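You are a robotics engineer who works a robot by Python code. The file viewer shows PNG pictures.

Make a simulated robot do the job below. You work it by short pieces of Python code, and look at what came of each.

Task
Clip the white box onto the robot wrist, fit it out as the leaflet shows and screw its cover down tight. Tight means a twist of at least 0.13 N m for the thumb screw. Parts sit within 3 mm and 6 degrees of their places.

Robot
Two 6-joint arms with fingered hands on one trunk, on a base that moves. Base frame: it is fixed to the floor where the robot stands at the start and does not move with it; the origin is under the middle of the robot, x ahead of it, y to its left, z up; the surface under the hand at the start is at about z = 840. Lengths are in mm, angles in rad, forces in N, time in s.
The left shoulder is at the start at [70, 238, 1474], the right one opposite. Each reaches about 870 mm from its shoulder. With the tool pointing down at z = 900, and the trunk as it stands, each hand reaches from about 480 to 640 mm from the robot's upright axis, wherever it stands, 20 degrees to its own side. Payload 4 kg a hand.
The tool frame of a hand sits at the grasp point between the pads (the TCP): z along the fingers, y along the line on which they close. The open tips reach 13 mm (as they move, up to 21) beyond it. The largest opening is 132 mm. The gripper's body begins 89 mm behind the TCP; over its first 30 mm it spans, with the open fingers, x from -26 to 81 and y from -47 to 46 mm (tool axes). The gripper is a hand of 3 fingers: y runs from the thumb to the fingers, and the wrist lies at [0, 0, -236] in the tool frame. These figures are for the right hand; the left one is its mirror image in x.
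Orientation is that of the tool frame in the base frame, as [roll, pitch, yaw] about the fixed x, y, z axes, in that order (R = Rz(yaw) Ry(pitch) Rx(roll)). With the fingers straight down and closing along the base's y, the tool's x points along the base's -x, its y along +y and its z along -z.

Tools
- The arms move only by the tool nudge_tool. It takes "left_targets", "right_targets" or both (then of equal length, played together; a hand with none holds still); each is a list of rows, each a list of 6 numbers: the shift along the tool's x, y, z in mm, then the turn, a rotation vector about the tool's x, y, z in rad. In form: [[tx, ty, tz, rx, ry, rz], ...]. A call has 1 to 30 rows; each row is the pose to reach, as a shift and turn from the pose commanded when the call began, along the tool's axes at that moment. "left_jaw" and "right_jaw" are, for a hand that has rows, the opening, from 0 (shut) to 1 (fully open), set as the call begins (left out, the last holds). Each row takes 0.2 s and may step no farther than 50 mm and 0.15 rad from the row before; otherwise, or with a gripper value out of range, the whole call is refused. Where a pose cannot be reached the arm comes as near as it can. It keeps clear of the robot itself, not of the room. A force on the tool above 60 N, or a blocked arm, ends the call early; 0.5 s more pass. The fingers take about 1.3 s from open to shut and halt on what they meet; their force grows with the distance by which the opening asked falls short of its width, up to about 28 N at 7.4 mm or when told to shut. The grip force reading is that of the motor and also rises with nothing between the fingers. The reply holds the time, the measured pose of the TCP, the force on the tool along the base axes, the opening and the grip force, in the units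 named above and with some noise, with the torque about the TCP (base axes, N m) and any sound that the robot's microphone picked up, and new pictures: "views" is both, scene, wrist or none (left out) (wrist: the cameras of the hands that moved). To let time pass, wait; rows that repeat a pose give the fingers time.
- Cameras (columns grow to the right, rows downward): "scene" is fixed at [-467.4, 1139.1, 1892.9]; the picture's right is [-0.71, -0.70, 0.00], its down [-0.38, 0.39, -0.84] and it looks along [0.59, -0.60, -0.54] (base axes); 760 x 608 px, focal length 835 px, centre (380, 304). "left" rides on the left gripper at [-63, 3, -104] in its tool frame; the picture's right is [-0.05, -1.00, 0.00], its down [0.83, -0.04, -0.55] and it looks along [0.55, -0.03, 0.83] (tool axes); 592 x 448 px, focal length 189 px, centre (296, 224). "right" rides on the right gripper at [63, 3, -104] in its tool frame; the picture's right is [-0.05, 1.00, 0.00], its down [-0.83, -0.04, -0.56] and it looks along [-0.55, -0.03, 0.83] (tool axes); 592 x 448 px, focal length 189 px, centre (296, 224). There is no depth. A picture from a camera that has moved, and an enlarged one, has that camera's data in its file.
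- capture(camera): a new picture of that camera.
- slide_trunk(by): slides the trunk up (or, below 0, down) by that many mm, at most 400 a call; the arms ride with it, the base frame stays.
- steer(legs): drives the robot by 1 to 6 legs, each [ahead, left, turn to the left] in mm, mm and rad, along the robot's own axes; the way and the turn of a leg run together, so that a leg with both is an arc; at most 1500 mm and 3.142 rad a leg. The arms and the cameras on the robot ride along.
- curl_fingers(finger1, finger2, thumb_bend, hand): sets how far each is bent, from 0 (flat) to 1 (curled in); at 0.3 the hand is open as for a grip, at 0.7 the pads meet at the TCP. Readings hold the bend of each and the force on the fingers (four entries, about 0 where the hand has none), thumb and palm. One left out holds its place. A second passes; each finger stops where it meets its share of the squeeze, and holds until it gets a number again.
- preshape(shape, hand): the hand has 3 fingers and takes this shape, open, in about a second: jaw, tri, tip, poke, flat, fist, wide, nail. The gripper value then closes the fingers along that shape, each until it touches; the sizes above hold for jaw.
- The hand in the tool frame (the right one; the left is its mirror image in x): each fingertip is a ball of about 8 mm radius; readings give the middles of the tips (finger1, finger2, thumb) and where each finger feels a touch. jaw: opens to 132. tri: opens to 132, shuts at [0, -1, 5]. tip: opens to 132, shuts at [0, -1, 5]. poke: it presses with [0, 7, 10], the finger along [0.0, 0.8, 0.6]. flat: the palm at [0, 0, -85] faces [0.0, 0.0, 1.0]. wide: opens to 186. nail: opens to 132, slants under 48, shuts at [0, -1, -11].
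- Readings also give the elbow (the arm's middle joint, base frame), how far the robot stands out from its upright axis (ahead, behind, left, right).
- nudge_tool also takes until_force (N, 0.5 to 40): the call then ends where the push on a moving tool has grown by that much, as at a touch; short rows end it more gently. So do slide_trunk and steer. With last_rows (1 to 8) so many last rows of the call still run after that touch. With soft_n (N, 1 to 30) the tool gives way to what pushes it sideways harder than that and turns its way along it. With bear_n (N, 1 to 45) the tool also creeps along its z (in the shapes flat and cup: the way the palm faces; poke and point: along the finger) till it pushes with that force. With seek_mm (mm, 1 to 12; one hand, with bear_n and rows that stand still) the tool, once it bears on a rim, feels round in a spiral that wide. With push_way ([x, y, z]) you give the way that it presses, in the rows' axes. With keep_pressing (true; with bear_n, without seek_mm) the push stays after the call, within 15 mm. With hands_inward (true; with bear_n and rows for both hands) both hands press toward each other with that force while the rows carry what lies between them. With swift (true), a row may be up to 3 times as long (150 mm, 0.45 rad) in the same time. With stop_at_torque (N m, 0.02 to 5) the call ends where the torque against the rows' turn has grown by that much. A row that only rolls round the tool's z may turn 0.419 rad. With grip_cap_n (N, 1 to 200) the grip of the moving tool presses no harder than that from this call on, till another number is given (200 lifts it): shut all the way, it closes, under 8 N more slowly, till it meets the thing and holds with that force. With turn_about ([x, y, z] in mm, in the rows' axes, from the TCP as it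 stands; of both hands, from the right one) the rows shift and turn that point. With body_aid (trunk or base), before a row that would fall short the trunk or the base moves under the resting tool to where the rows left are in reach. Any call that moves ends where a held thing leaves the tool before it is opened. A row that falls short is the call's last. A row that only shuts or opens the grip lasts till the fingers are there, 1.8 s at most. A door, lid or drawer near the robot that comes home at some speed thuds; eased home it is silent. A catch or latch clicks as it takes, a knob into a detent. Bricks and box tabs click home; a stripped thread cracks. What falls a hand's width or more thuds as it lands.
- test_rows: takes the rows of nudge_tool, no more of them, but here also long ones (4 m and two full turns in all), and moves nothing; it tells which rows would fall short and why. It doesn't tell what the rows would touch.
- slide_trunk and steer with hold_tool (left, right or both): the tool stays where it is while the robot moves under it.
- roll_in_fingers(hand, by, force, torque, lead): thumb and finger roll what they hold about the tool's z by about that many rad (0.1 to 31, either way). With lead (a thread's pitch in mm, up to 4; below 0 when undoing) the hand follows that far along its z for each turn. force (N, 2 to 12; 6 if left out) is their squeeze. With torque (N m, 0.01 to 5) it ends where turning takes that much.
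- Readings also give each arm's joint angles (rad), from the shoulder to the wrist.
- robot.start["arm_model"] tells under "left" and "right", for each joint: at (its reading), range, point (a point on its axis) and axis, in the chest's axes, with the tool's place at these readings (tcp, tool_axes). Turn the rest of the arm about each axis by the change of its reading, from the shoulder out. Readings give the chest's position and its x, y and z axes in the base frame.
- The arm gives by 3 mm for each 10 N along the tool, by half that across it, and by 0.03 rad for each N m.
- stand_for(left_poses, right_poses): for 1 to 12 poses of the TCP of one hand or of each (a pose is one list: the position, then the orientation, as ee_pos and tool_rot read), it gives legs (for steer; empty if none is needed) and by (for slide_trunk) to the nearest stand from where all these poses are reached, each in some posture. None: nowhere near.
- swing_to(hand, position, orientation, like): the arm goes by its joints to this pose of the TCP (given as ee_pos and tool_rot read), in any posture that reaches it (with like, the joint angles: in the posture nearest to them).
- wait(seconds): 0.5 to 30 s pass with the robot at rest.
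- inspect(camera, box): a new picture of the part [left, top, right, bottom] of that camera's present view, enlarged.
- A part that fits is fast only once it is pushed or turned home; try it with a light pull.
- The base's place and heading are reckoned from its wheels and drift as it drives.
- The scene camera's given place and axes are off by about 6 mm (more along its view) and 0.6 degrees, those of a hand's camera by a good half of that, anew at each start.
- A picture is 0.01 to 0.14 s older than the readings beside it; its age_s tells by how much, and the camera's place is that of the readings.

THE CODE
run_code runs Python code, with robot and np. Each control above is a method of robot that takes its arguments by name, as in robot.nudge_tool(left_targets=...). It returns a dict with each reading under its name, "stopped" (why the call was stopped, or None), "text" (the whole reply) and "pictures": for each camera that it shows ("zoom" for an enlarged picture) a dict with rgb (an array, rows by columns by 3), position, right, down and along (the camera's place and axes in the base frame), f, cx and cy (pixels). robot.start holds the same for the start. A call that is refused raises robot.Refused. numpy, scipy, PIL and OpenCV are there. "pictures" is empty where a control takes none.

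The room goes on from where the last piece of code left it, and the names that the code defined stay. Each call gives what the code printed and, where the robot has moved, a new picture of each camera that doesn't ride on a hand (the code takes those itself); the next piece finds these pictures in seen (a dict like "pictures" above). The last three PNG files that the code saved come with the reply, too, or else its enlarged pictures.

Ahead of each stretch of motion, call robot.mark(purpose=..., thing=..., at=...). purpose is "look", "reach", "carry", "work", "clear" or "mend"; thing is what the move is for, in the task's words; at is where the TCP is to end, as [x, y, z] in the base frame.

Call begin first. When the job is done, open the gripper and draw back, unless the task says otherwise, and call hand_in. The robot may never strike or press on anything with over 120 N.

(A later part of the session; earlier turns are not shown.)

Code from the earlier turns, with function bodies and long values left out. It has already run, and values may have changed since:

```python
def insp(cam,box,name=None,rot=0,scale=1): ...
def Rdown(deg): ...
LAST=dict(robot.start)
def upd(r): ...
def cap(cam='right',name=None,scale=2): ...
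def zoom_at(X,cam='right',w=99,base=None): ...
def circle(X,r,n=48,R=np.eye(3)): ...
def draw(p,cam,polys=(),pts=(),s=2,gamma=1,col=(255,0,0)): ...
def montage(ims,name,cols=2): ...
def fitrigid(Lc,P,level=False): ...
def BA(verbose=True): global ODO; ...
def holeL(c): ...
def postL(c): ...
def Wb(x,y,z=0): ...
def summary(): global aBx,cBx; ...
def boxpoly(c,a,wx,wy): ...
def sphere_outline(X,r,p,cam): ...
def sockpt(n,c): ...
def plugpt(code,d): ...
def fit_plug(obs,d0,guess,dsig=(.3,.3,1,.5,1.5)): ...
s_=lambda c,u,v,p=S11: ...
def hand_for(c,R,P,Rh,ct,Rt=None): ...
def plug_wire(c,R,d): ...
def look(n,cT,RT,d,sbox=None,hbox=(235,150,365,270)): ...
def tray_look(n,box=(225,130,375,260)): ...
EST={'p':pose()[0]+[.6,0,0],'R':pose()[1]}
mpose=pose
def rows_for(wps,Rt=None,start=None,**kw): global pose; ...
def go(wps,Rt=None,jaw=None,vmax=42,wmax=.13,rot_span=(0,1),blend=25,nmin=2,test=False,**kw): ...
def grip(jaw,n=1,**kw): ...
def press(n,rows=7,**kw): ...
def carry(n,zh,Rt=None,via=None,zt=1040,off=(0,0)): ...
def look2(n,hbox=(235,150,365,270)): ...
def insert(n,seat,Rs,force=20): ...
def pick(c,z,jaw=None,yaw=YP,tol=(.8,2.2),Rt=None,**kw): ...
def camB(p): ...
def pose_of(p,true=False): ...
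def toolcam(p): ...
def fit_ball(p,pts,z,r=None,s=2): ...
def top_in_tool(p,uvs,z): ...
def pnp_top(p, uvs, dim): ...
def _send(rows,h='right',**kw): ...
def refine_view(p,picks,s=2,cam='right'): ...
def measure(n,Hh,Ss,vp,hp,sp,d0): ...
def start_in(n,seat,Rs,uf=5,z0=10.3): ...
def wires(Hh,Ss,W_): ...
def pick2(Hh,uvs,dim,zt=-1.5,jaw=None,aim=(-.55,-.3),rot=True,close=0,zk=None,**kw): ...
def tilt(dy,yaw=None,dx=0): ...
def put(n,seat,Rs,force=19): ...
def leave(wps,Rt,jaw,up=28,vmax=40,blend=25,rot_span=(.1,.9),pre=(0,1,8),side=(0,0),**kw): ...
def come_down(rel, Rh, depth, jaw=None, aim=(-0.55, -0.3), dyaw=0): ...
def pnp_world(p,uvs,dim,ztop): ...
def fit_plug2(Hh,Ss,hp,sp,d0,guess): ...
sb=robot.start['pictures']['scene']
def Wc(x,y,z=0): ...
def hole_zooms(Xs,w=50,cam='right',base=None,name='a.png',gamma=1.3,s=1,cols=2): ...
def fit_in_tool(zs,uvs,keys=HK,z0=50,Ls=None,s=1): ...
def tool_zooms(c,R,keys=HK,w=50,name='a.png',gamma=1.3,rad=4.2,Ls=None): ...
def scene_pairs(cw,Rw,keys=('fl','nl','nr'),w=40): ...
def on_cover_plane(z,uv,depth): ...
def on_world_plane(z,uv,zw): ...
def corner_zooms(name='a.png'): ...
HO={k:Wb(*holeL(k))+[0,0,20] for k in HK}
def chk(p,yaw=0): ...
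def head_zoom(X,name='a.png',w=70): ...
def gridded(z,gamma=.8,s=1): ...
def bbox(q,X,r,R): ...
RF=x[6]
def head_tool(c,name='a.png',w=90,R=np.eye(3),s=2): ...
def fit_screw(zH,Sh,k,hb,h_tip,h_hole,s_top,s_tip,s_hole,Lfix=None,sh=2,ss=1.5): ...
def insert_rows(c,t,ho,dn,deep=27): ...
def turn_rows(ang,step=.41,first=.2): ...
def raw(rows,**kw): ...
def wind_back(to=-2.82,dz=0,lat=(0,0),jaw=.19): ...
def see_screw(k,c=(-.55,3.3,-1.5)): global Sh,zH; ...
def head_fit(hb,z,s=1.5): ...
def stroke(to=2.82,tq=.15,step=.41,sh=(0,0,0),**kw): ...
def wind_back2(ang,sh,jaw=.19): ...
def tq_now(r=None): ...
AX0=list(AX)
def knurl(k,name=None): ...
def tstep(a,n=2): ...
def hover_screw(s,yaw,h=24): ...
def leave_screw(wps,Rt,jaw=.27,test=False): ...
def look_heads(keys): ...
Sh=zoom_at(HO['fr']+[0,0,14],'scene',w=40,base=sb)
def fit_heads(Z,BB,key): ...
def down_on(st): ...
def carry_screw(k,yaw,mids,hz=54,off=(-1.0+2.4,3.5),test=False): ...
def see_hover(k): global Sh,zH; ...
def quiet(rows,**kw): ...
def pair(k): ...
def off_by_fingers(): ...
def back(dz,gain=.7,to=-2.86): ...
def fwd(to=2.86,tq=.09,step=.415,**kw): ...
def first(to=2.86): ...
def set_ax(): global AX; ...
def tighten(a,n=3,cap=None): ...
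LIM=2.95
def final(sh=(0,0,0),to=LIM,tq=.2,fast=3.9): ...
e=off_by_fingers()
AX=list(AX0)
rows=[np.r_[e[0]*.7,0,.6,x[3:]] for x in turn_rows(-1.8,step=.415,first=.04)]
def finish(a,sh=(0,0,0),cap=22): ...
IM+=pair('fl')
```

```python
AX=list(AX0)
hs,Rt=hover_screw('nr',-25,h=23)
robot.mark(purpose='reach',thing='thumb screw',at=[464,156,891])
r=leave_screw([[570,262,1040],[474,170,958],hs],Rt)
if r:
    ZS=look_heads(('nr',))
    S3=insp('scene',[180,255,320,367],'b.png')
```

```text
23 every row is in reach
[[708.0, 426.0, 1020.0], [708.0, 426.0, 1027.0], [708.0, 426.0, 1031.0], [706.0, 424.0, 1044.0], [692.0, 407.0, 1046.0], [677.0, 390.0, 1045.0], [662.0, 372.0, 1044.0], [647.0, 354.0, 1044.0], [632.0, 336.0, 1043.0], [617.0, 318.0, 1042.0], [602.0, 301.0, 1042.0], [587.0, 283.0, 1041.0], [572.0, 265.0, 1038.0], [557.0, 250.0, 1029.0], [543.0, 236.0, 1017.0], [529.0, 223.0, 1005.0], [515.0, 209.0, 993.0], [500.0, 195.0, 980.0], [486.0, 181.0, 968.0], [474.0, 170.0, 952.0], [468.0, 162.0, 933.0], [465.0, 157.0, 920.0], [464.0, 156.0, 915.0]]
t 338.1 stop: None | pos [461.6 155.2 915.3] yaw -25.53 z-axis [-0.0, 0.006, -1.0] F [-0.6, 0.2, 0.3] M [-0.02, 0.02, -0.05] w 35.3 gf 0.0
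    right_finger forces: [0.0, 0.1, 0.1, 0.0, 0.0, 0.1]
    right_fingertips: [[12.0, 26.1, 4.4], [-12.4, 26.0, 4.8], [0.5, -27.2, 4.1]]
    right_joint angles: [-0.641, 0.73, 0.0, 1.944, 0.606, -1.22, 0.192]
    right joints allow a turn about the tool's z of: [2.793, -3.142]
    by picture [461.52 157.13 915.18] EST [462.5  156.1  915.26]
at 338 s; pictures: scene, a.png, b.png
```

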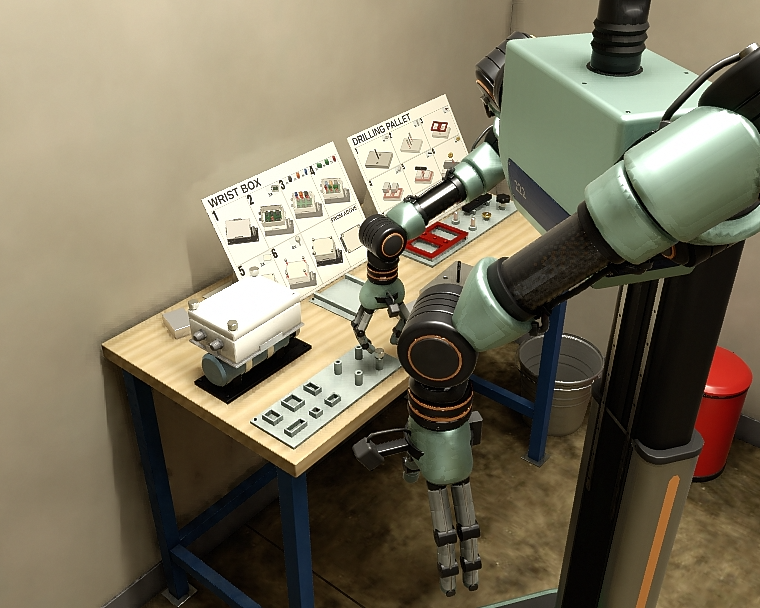

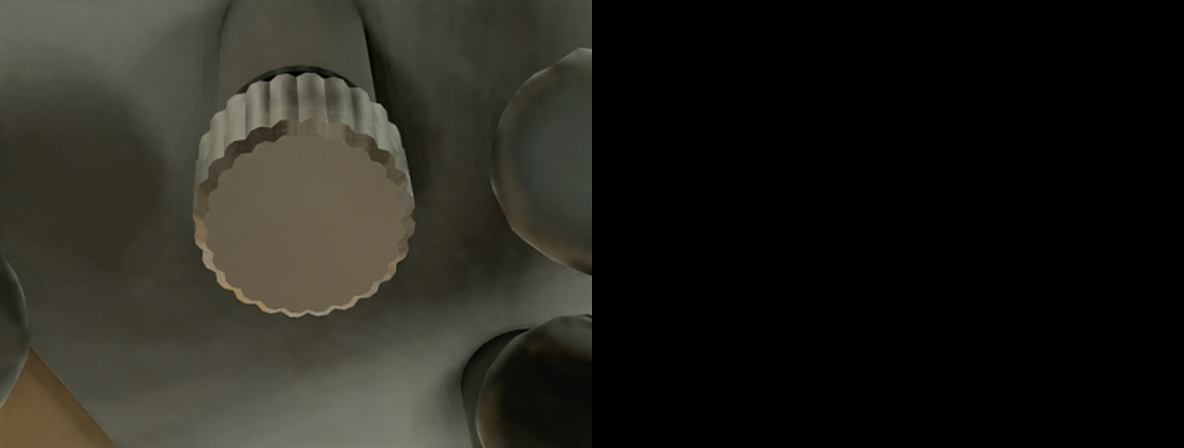

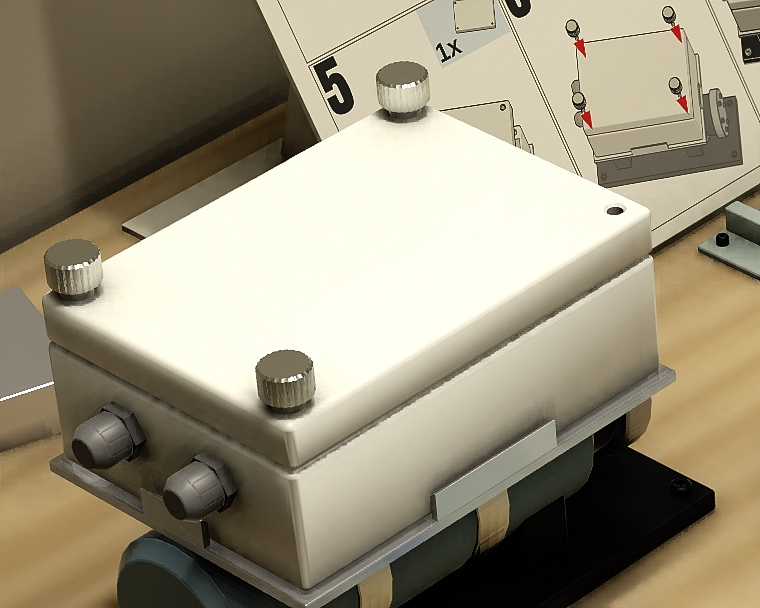

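```python
st=fit_heads(ZS,{'nr':(205,404,134,313)},'nr')
PICK=np.array([-1.3,3.5,-1.0])
zH=down_on(st)
```

```text
[-3.47  3.78 23.72] [ 0.  0. -0.] [-0.8  0.8 -0.   0.1  0.   0.  -0.  -1. ]
t 339.0 stop: None | pos [461.9 156.1 891.6] yaw -25.59 z-axis [-0.0, 0.006, -1.0] F [0.0, 0.2, -0.1] M [-0.02, -0.02, -0.02] w 35.3 gf 0.0
    right_finger forces: [0.1, 0.1, 0.0, 0.1, 0.0, 0.0]
    right_fingertips: [[12.0, 26.1, 4.4], [-12.4, 26.0, 4.8], [0.5, -27.2, 4.1]]
    right_joint angles: [-0.597, 0.649, 0.0, 1.854, 0.567, -1.203, 0.113]
    right joints allow a turn about the tool's z of: [2.793, -2.967]
    by picture [465.38 155.85 891.17] EST [464.39 155.61 890.71]
at 339 s; pictures: scene, a.png
```

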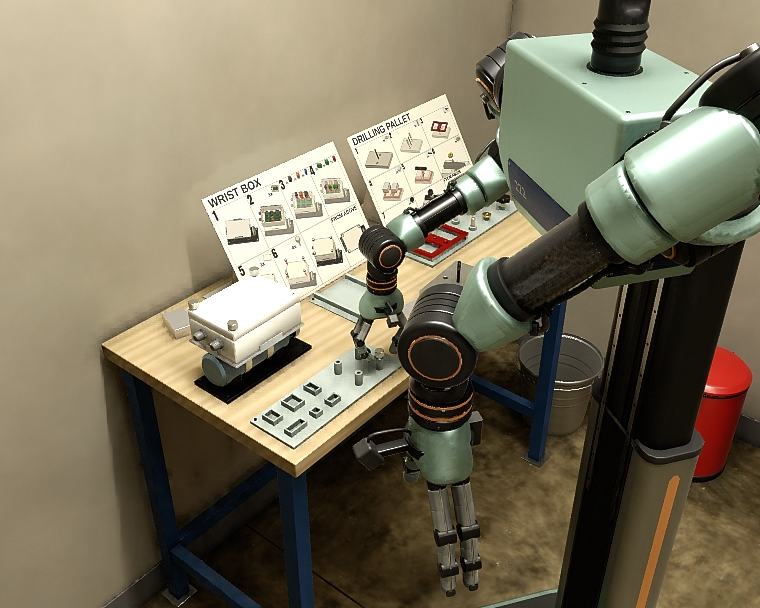

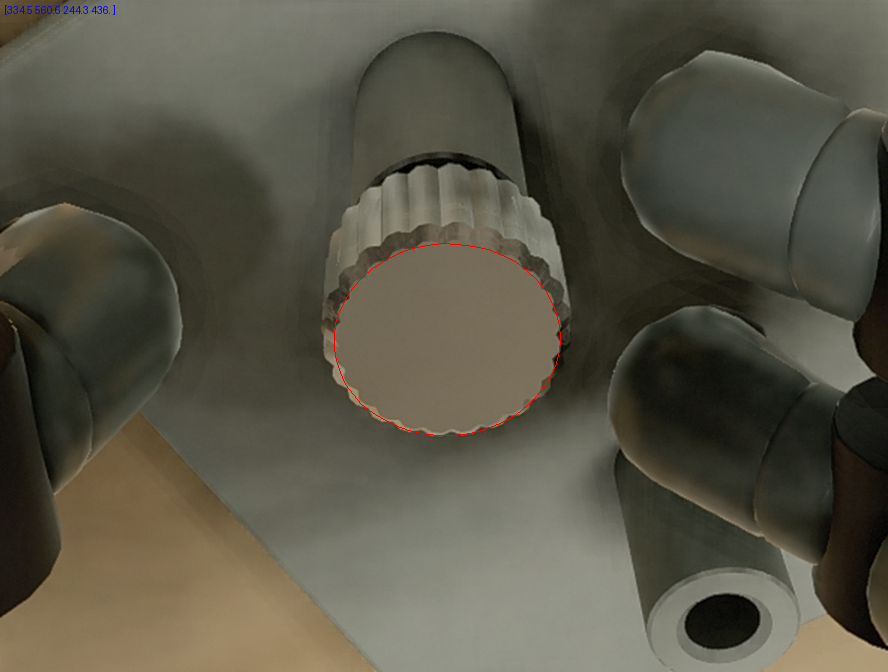

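```python
r=grip(0,grip_cap_n=12)
f=LAST['right_finger forces']
if min(f[0],f[1])>2.5:
    r=carry_screw('nr',85,[[545,230,1022],[580,247,1064]])
    if r: see_hover('nr')
```

```text
t 340.5 stop: None | pos [462.  156.  891.6] yaw -25.59 z-axis [0.002, 0.005, -1.0] F [-0.3, -0.2, 0.6] M [0.03, -0.03, 0.03] w 11.6 gf 12.2
    right_mean force: [-0.21, 0.09, 0.02]
    right_finger forces: [3.0, 4.2, 0.0, 0.1, 6.6, 0.0]
    right_fingertips: [[12.5, 16.4, 5.3], [-12.0, 13.3, 5.2], [-0.2, -13.2, 3.9]]
    right_touch: [[6.9, 10.9, 5.3], [-7.2, 9.4, 5.2], [0.8, -6.8, 3.7]]
    right_joint angles: [-0.597, 0.649, 0.0, 1.855, 0.565, -1.201, 0.115]
    right joints allow a turn about the tool's z of: [2.793, -2.967]
    by picture [465.48 155.72 891.18] EST [464.39 155.61 890.71]
19 every row is in reach
[[464.0, 156.0, 898.0], [464.0, 156.0, 911.0], [464.0, 156.0, 925.0], [464.0, 156.0, 928.0], [464.0, 156.0, 939.0], [469.0, 160.0, 955.0], [479.0, 170.0, 966.0], [491.0, 180.0, 975.0], [502.0, 190.0, 985.0], [513.0, 201.0, 995.0], [525.0, 211.0, 1005.0], [536.0, 221.0, 1015.0], [547.0, 230.0, 1026.0], [559.0, 237.0, 1038.0], [570.0, 242.0, 1052.0], [584.0, 247.0, 1061.0], [601.0, 251.0, 1061.0], [612.0, 253.0, 1059.0], [615.0, 253.0, 1059.0]]
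t 344.8 stop: None | pos [ 613.8  253.6 1058. ] yaw 85.12 z-axis [0.001, -0.003, -1.0] F [0.6, -0.2, -0.4] M [0.06, 0.01, -0.01] w 11.4 gf 12.2
    right_finger forces: [5.8, 5.9, 0.0, 0.0, 10.3, 0.0]
    right_fingertips: [[12.6, 15.2, 5.1], [-12.0, 13.3, 5.2], [0.1, -12.7, 2.6]]
    right_touch: [[8.1, 11.0, 4.1], [-6.8, 9.2, 4.8], [1.6, -5.7, 4.6]]
    right_joint angles: [-0.108, 0.979, 0.0, 1.768, 0.97, -1.576, -1.834]
    right joints allow a turn about the tool's z of: [4.712, -1.047]
    by picture [ 614.39  253.94 1057.86] EST [ 614.57  253.52 1058.32]
at 345 s; pictures: scene, a.png, b.png
```

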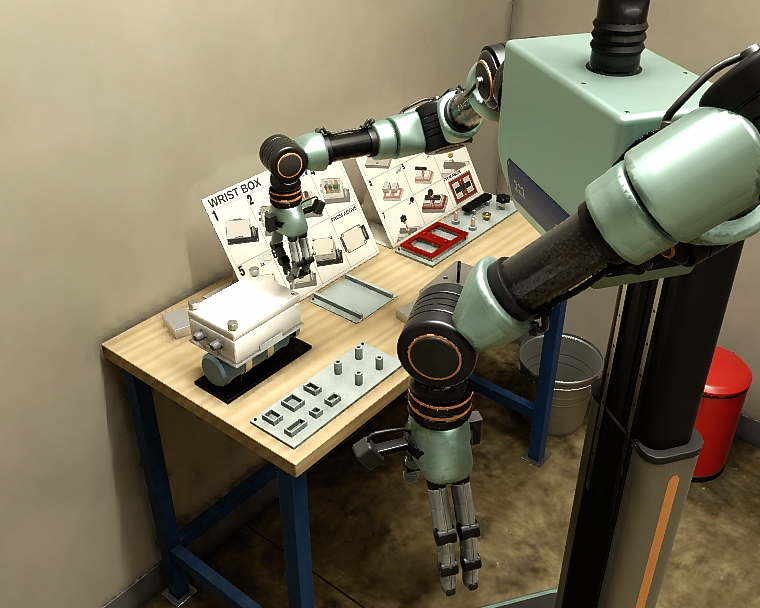

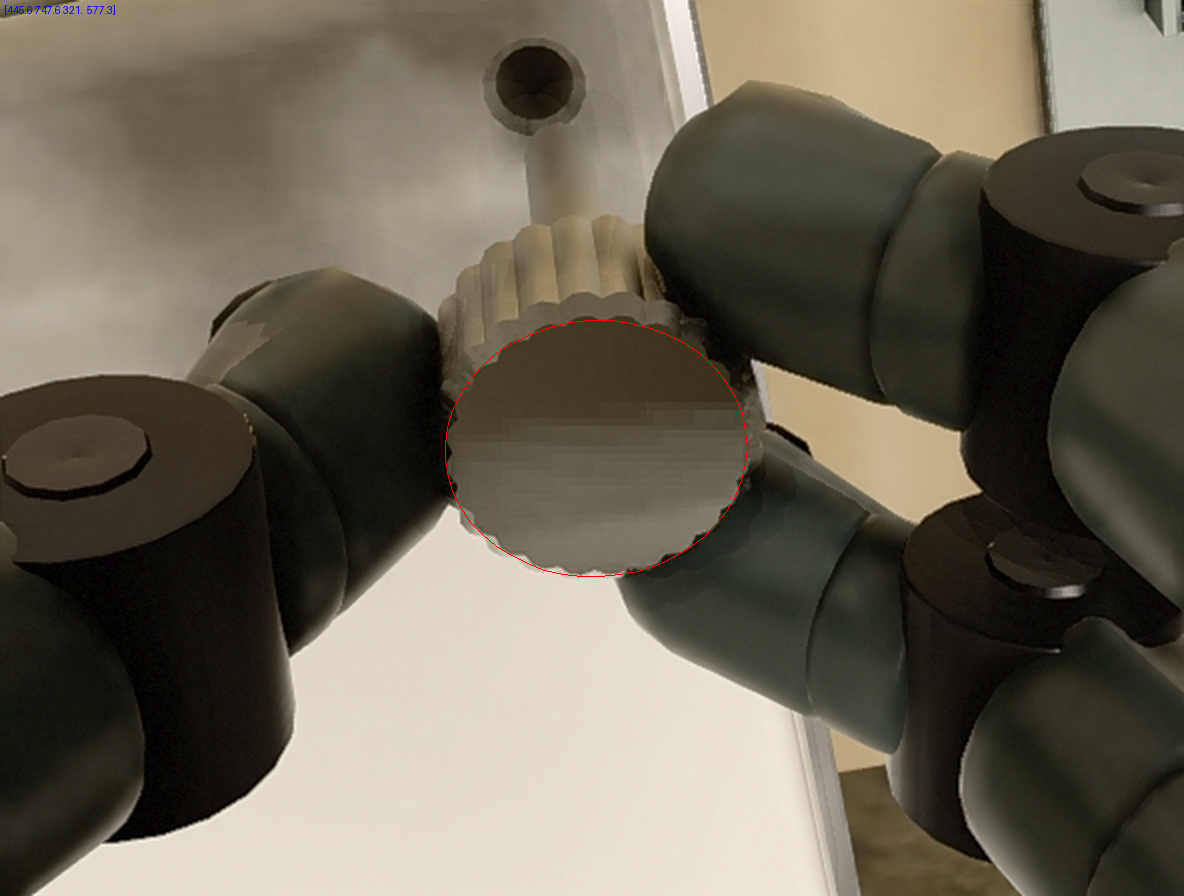

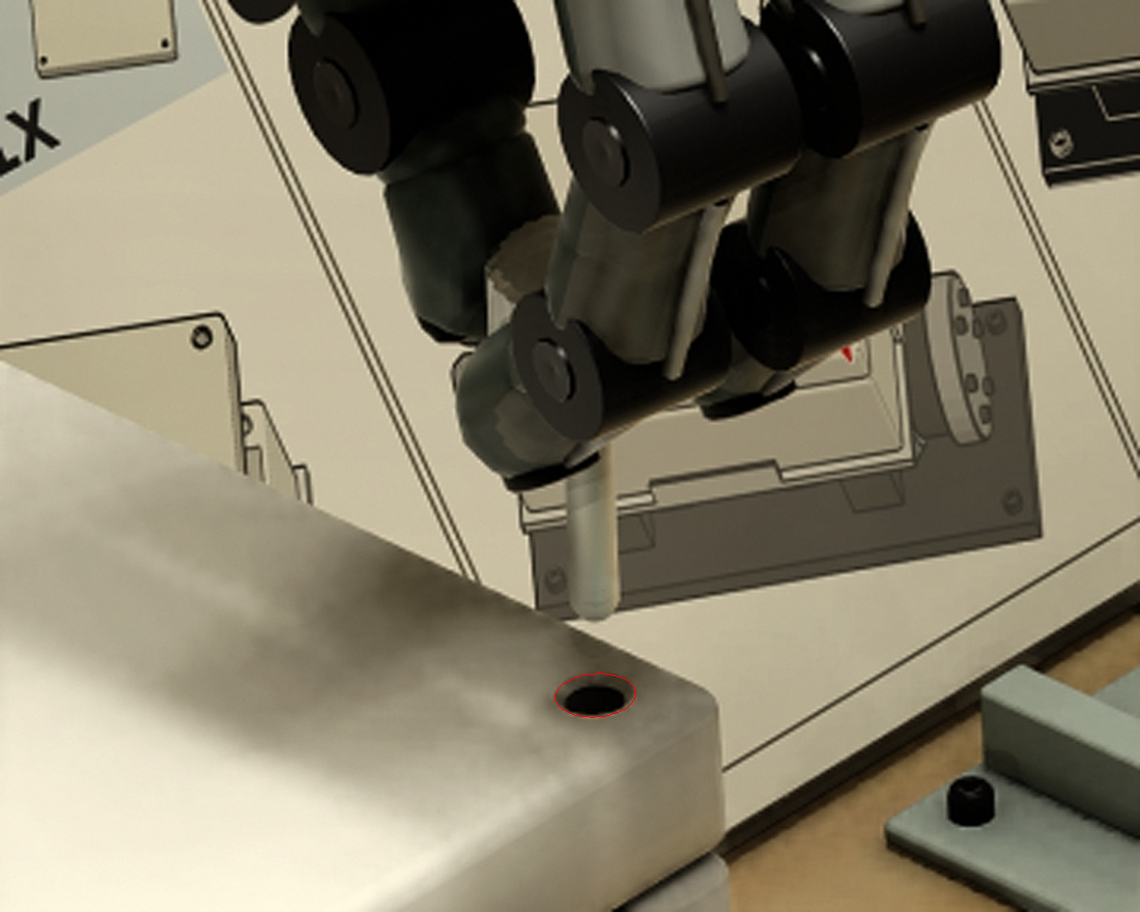

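```python
c_,t_,ho_,a_,dn_=fit_screw(zH,Sh,'nr',(446,749,316,573),(559,156),(534,86.5),(590.5,480),(595,596),(594.5,695),Lfix=42.5)
rows=insert_rows(c_,t_,ho_,dn_)
```

```text
head [-0.34  3.58 -1.59] tip ball [-0.46  1.8  40.78] len 42.40690319205906 hole [-0.1   0.01 53.92] axis deg [-0.15 -2.4 ] vertical in tool [-0.15  0.07] res [-0.2  0.1 -0.4  0.8 -0.3 -0.1  0.3 -0.2 -0.1  0.4  0.4 -1.1 -0.5] Hw [0.25 0.01 0.  ]
gap 10.64106465158715 [ 0.39 -1.81] [ 0.39 -3.64]
at 345 s; pictures: none, as the robot has not moved
```

```python
r=quiet(rows,until_force=4);IM=pair('nr');montage(IM,'a.png',cols=2)
```

```text
t 347.6 stop stopped in row 11 (right hand): the force on the tool change p [ 616.5  253.5 1024.8] j7 -1.906 Ftool [-0.8  1.6  1.1] Mz 0.0 tips y [ 15.4  13.3 -11.9] ff [7.2 7.5 8.6] []
at 348 s; pictures: scene, a.png
```

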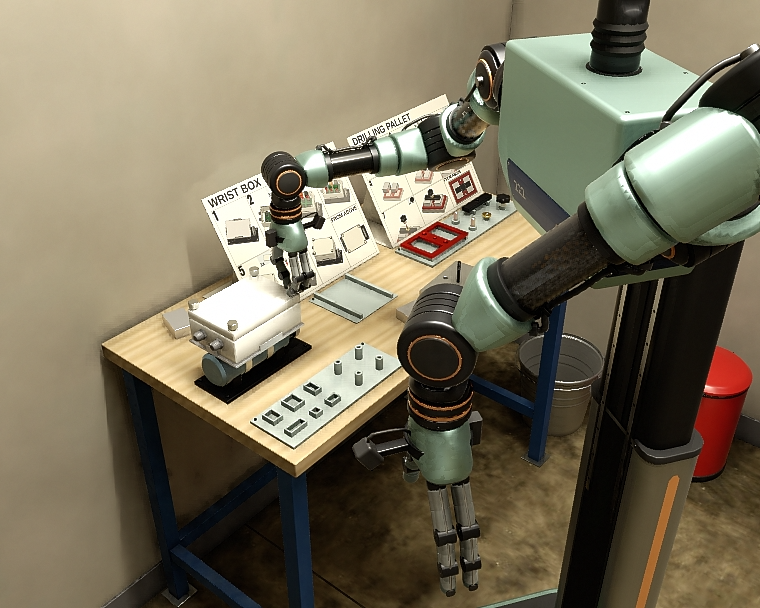

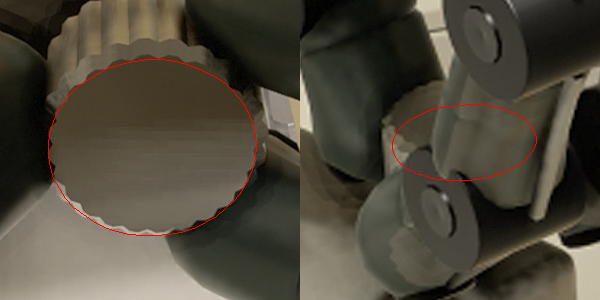

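```python
robot.mark(purpose='work',thing='thumb screw',at=[round(float(v)) for v in HO['nr']+[0,0,15]])
AX=[.6,3.5,5.];r=first(to=LIM);IM+=pair('nr');AX=list(AX0)
if not r['stopped']:
    r=back(-.52*max(0,LAST['right_wrist_force'][2])*.7,gain=.6,to=-LIM);IM+=pair('nr')
    r=fwd(to=LIM);IM+=pair('nr')
montage(IM,'a.png',cols=4)
```

```text
t 351.4 stop  p [ 612.2  256.8 1022.5] j7 2.944 Ftool [-6.5  1.2 -2.3] Mz -0.02 tips y [ 15.4  12.4 -11.9] ff [ 6.9  8.9 10.1] []
t 356.3 stop  p [ 617.8  255.6 1022.1] j7 -2.953 Ftool [-0.1 -0.4  0. ] Mz 0.04 tips y [ 20.3  21.2 -21.6] ff [0.1 0.  0. ] []
t 360.2 stop  p [ 616.2  255.2 1020.6] j7 2.958 Ftool [ 0.1 -1.8 -0.6] Mz -0.01 tips y [  4.4  14.7 -10.3] ff [5.6 6.8 8.8] []
at 360 s; pictures: scene, a.png
```

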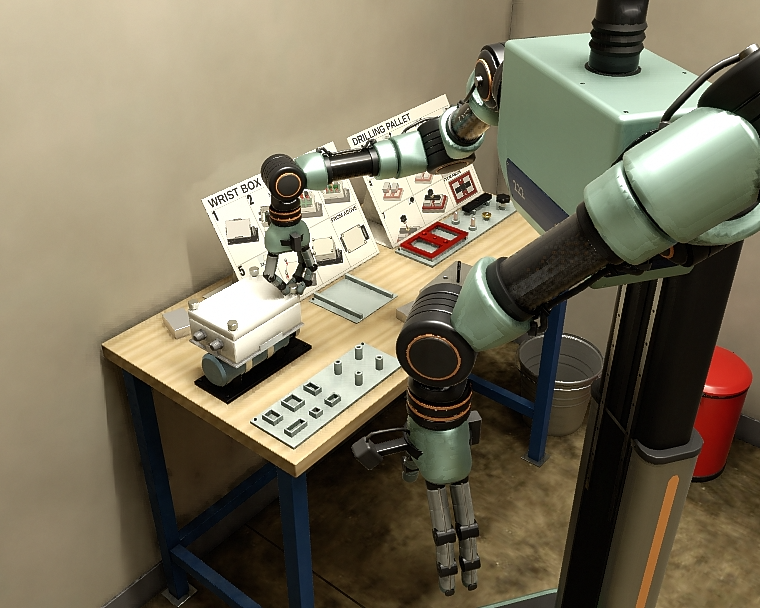

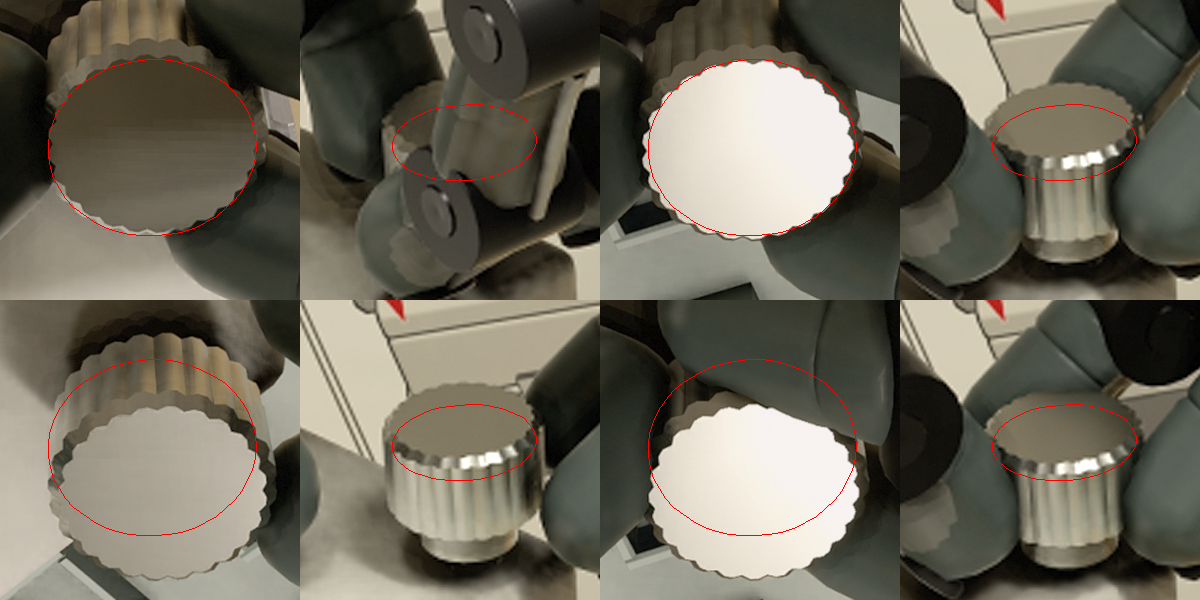

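```python
def back_sh(sh,to=-LIM):
    ang=to-LAST['right_joint angles'][6]
    return quiet([np.r_[sh,x[3:]] for x in turn_rows(ang,step=.415,first=.04)],turn_about=AX,right_jaw=.19)
r=back_sh([-3.2,0,-.6]);IM=pair('nr');montage(IM,'a.png',cols=2)
```

```text
t 363.8 stop  p [ 613.3  256.3 1022.6] j7 -2.944 Ftool [-0.1  0.2  1.1] Mz 0.02 tips y [ 21.3  19.5 -22.3] ff [0. 0. 0.] []
at 364 s; pictures: scene, a.png
```

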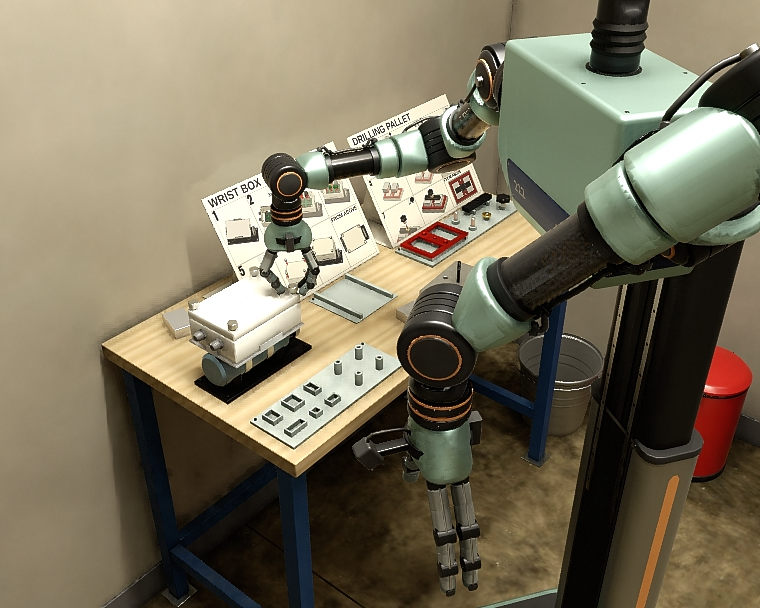

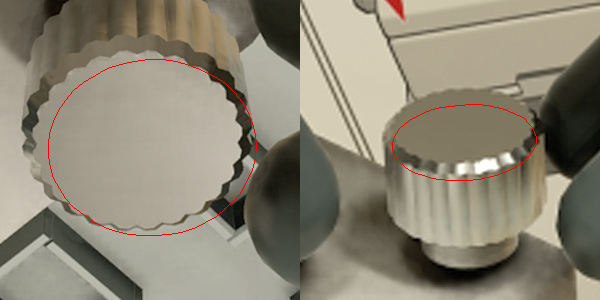

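```python
def fwd_sh(sh,to=LIM,tq=.09):
    ang=to-LAST['right_joint angles'][6]
    return quiet([np.r_[sh,x[3:]] for x in [[0,0,0,0,0,.002],[0,0,0,0,0,.01]]+turn_rows(ang,step=.415,first=.15)],turn_about=AX,stop_at_torque=tq,right_jaw=0.)
r=fwd_sh([.3,-1.0,0]);IM=pair('nr')
if not r['stopped']:
    r=back(.3,to=-LIM,gain=.6);IM+=pair('nr')
    r=fwd(to=LIM);IM+=pair('nr')
if not r['stopped']:
    r=back(.5,to=-LIM,gain=.6);IM+=pair('nr')
montage(IM,'a.png',cols=4)
```

```text
t 367.6 stop  p [ 612.8  256.3 1021.4] j7 2.944 Ftool [-1.6  2.7  0.5] Mz 0.01 tips y [ 13.4  12.2 -12.5] ff [7.2 7.6 9.5] []
t 371.2 stop  p [ 614.   256.5 1021.1] j7 -2.953 Ftool [ 0.1 -1.1  0.9] Mz 0.0 tips y [ 21.2  20.9 -22.1] ff [0. 0. 0.] []
t 375.1 stop  p [ 613.5  256.1 1021.6] j7 2.96 Ftool [0.  2.6 0.5] Mz 0.0 tips y [ 13.   13.7 -12.6] ff [7.1 5.8 8.3] []
t 378.7 stop  p [ 615.1  256.9 1021.3] j7 -2.962 Ftool [ 0.1 -0.4  0.4] Mz 0.0 tips y [ 20.4  21.4 -21.7] ff [0.1 0.  0. ] []
at 379 s; pictures: scene, a.png
```

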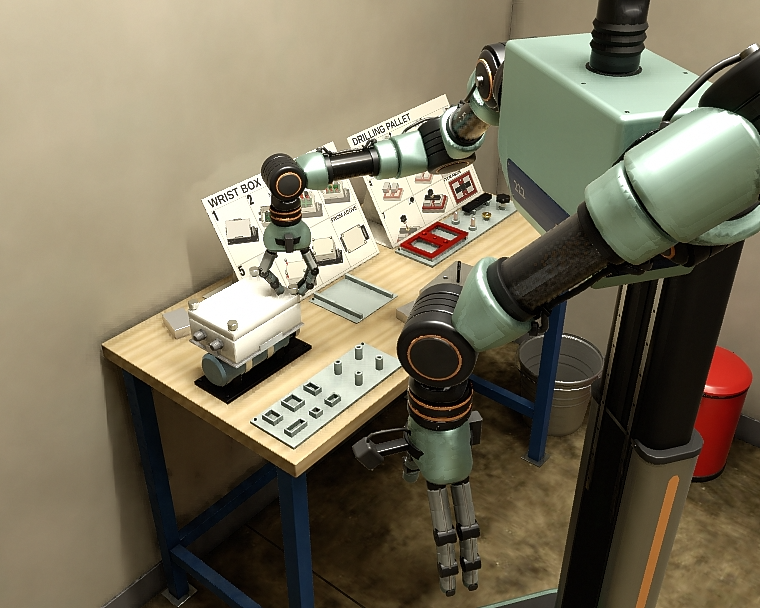

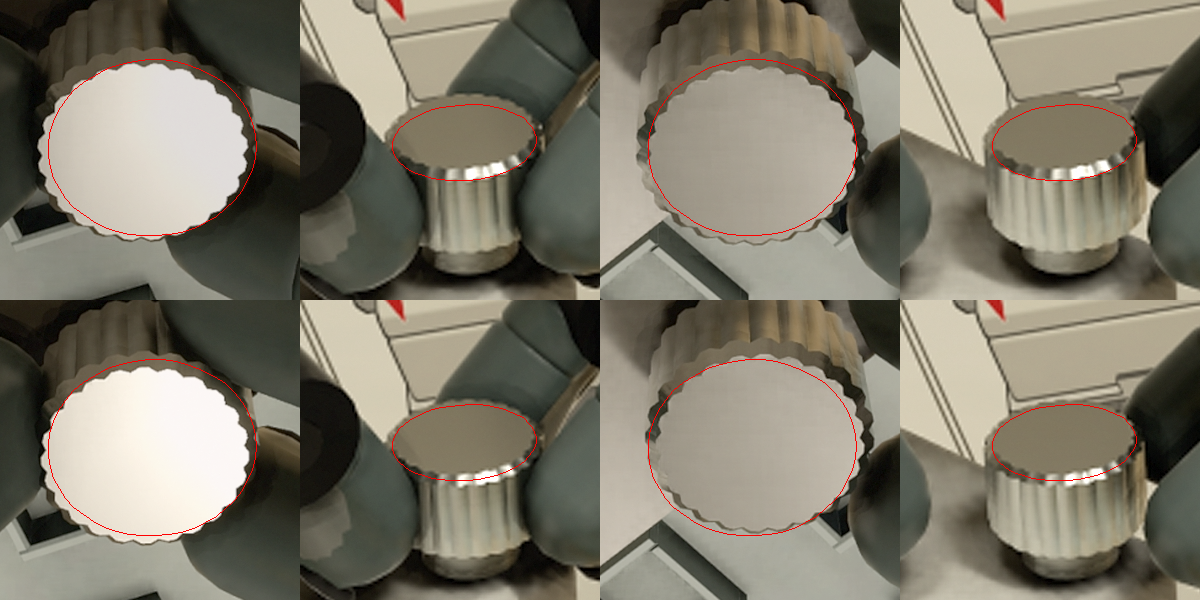

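```python
r=final(sh=(.2,.4,.7),fast=4.5);IM=pair('nr');montage(IM,'a.png',cols=2)
```

```text
t 383.1 stop  p [ 612.2  257.6 1018.9] j7 2.96 Ftool [-2.7  0.4  0.1] Mz 0.06 tips y [11.3  6.8 -7.7] ff [13.1 12.  13.3] []
   torque on screw (cw +): 0.070   raw Mz 0.060  F tool [-2.7  0.4  0.1] j7 2.96
at 383 s; pictures: scene, a.png
```

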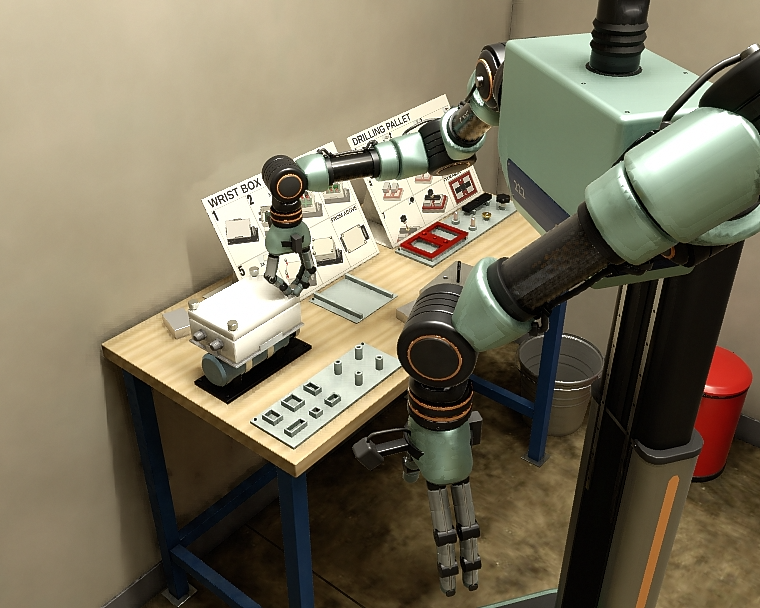

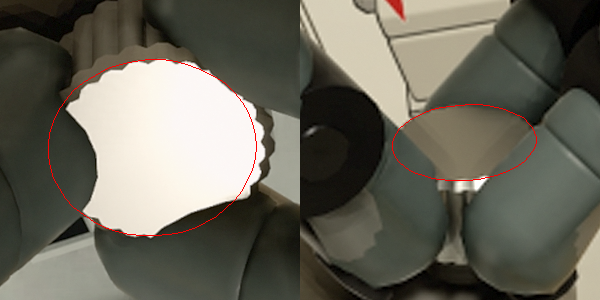

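```python
e=off_by_fingers();AX=list(AX0);print(e)
rows=[np.r_[.5,.2,-.8,x[3:]] for x in turn_rows(-2.7,step=.415,first=.04)]
r=quiet(rows,turn_about=AX,right_jaw=.19);IM=pair('nr');montage(IM,'a.png',cols=2)
```

```text
[ 1.83 -0.02]
t 385.2 stop  p [ 611.4  249.2 1021.3] j7 0.272 Ftool [ 0.1 -0.1 -0.2] Mz -0.04 tips y [ 20.4  21.2 -22.1] ff [0. 0. 0.] []
at 385 s; pictures: scene, a.png
```

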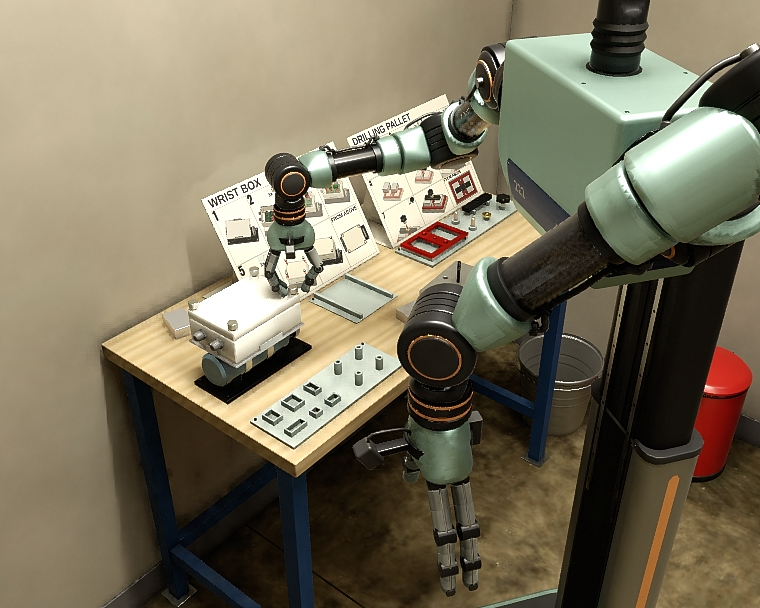

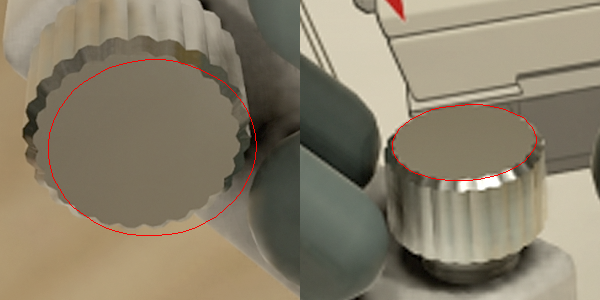

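```python
m=finish(1.8,sh=(0,-1.1,.6),cap=21);IM+=pair('nr');montage(IM,'a.png',cols=4)
```

```text
t 389.1 stop  p [ 610.2  255.8 1020.4] j7 2.065 Ftool [ 2.8 -3.2  0.7] Mz 0.23 tips y [10.4  6.3 -7.1] ff [25.2 13.2 18.5] []
   torque on screw (cw +): 0.221   raw Mz 0.230  F tool [ 1.6 -2.3 -0.1] j7 2.065
at 389 s; pictures: scene, a.png
```

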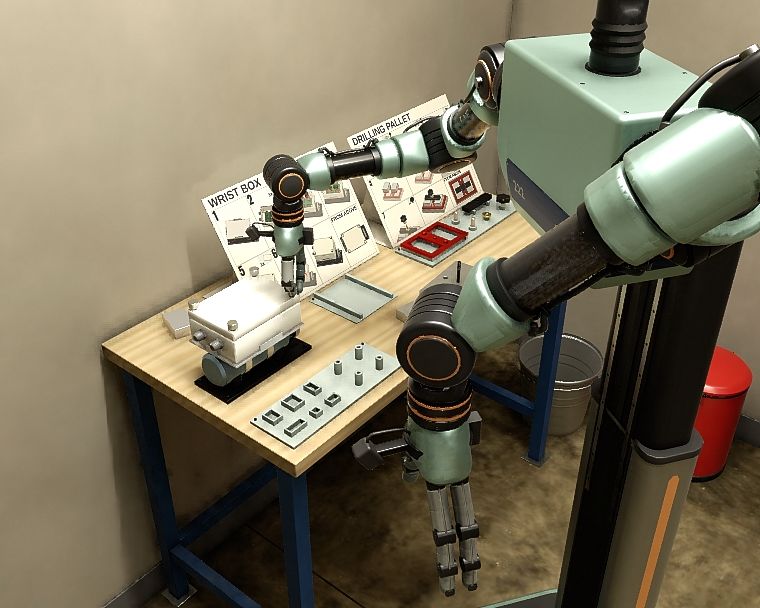

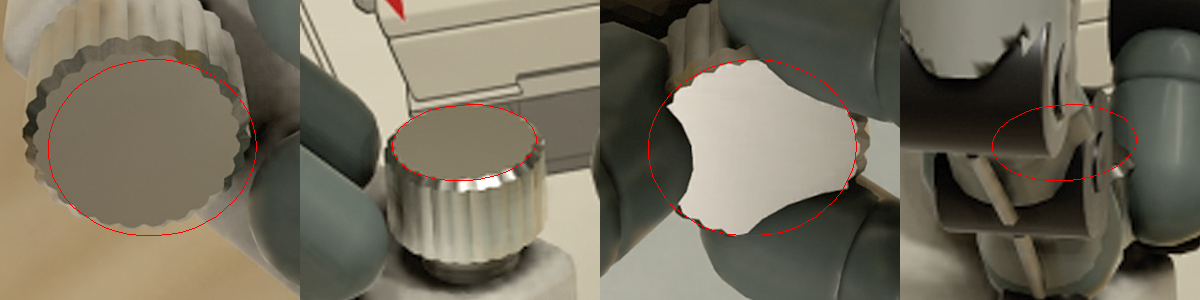

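```python
AX=list(AX0)
robot.mark(purpose='reach',thing='thumb screw',at=[719,263,1020])
tg=np.array([718.6,263.3,1020.6]);Rt=Rdown(-110)
p=(mpose()[0]+pose_of(cap())[0])/2
rows=[np.r_[(p+[0,0,z]-EST['p'])@EST['R'],0,0,0] for z in (0.5,7)]
rows+=rows_for([p+[0,0,27],tg+[0,0,27],tg],Rt,start=p+[0,0,7],vmax=28,wmax=.145,blend=14,rot_span=(0.05,.85))
print(np.round([EST['p']+EST['R']@np.array(x[:3]) for x in rows],0).tolist())
t=robot.test_rows(right_targets=[list(map(float,x)) for x in rows])['text'].split('\n')[0];print(t)
if 'every row' in t:
    r=quiet(rows,right_jaw=.25,grip_cap_n=12);IM=pair('fr');montage(IM,'a.png',cols=2)
```

```text
[[610.0, 256.0, 1021.0], [610.0, 256.0, 1027.0], [610.0, 256.0, 1033.0], [615.0, 256.0, 1047.0], [641.0, 258.0, 1047.0], [667.0, 260.0, 1048.0], [694.0, 262.0, 1048.0], [717.0, 263.0, 1042.0], [719.0, 263.0, 1026.0], [719.0, 263.0, 1021.0]]
every row is in reach
t 392.1 stop  p [ 718.5  262.5 1022.9] j7 1.168 Ftool [ 0.  -0.2 -0.5] Mz 0.01 tips y [ 24.6  24.8 -26.4] ff [0. 0. 0.] []
at 392 s; pictures: scene, a.png
```

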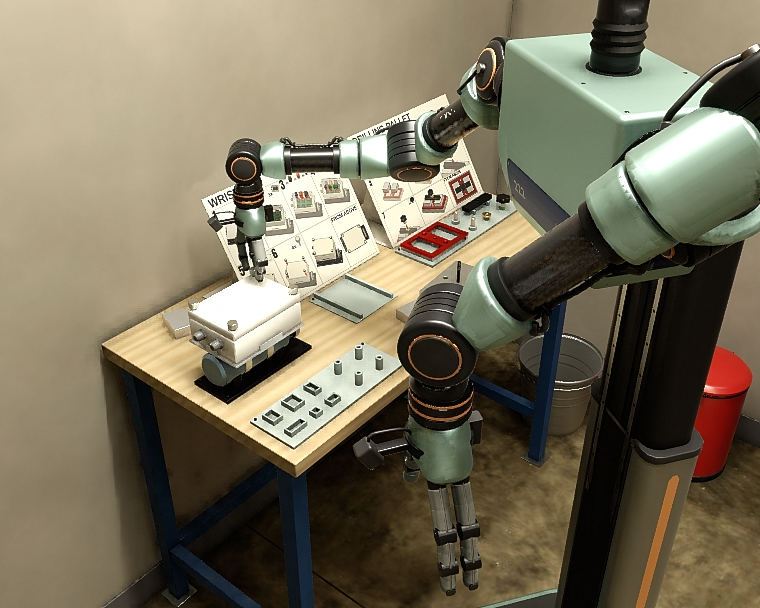

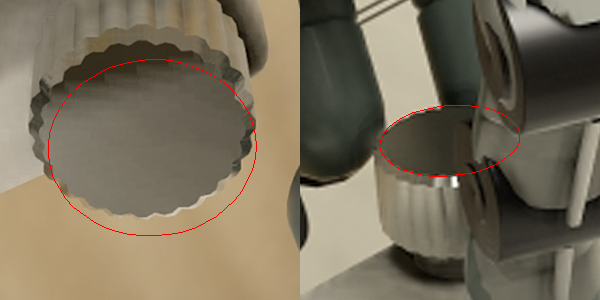

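```python
robot.mark(purpose='work',thing='thumb screw',at=[719,263,1020])
sh=(.1,-.8,2.1);A=[.001,.004,.01,.16,.33,.5,.65,.65,.65]
r=quiet([np.r_[sh,0,0,x] for x in A],turn_about=AX,stop_at_torque=.27,right_jaw=0.,grip_cap_n=21);set_ax();tq_now(r)
IM+=pair('fr');montage(IM,'a.png',cols=4)
```

```text
t 394.4 stop  p [ 716.9  269.6 1018.8] j7 1.813 Ftool [ 1.2 -8.7  0.3] Mz 0.01 tips y [-0.7 -2.4 -4.9] ff [15.  13.7 15.1] []
   torque on screw (cw +): 0.003   raw Mz 0.010  F tool [ 1.2 -4.4 -1.2] j7 1.813
at 394 s; pictures: scene, a.png
```

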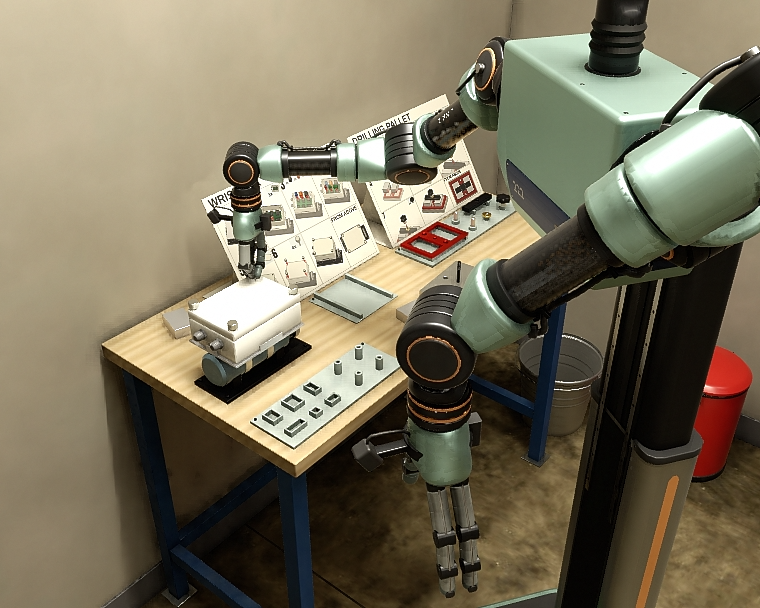

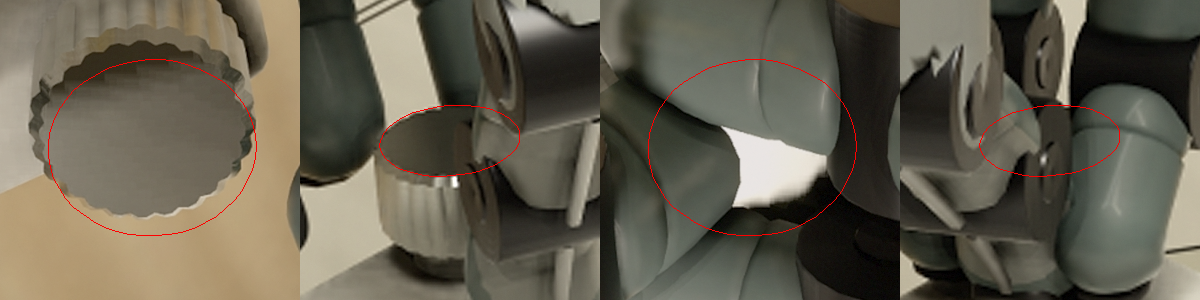

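```python
robot.mark(purpose='mend',thing='thumb screw',at=[719,264,1020])
AX=list(AX0)
r=quiet([[0,0,0,0,0,.001],[0,0,0,0,0,-.001],[0,0,-.5,0,0,-.1],[0,0,-.8,0,0,-.4],[0,0,-.8,0,0,-.7]],turn_about=AX,right_jaw=.21,grip_cap_n=12)
IM=pair('fr');montage(IM,'a.png',cols=2)
Sh=zoom_at(HO['fr']+[0,0,14],'scene',w=40,base=sb);draw(Sh,'scene',[circle(HO['fr']+[0,0,17],RF),circle(HO['fr'],6)],s=1.5,gamma=.8).save('b.png')
```

```text
t 396.3 stop  p [ 718.6  261.7 1020. ] j7 1.112 Ftool [ 0.5 -0.9 -1.1] Mz 0.01 tips y [ 22.5  22.5 -22.9] ff [0. 0. 0.] []
at 396 s; pictures: scene, a.png, b.png
```

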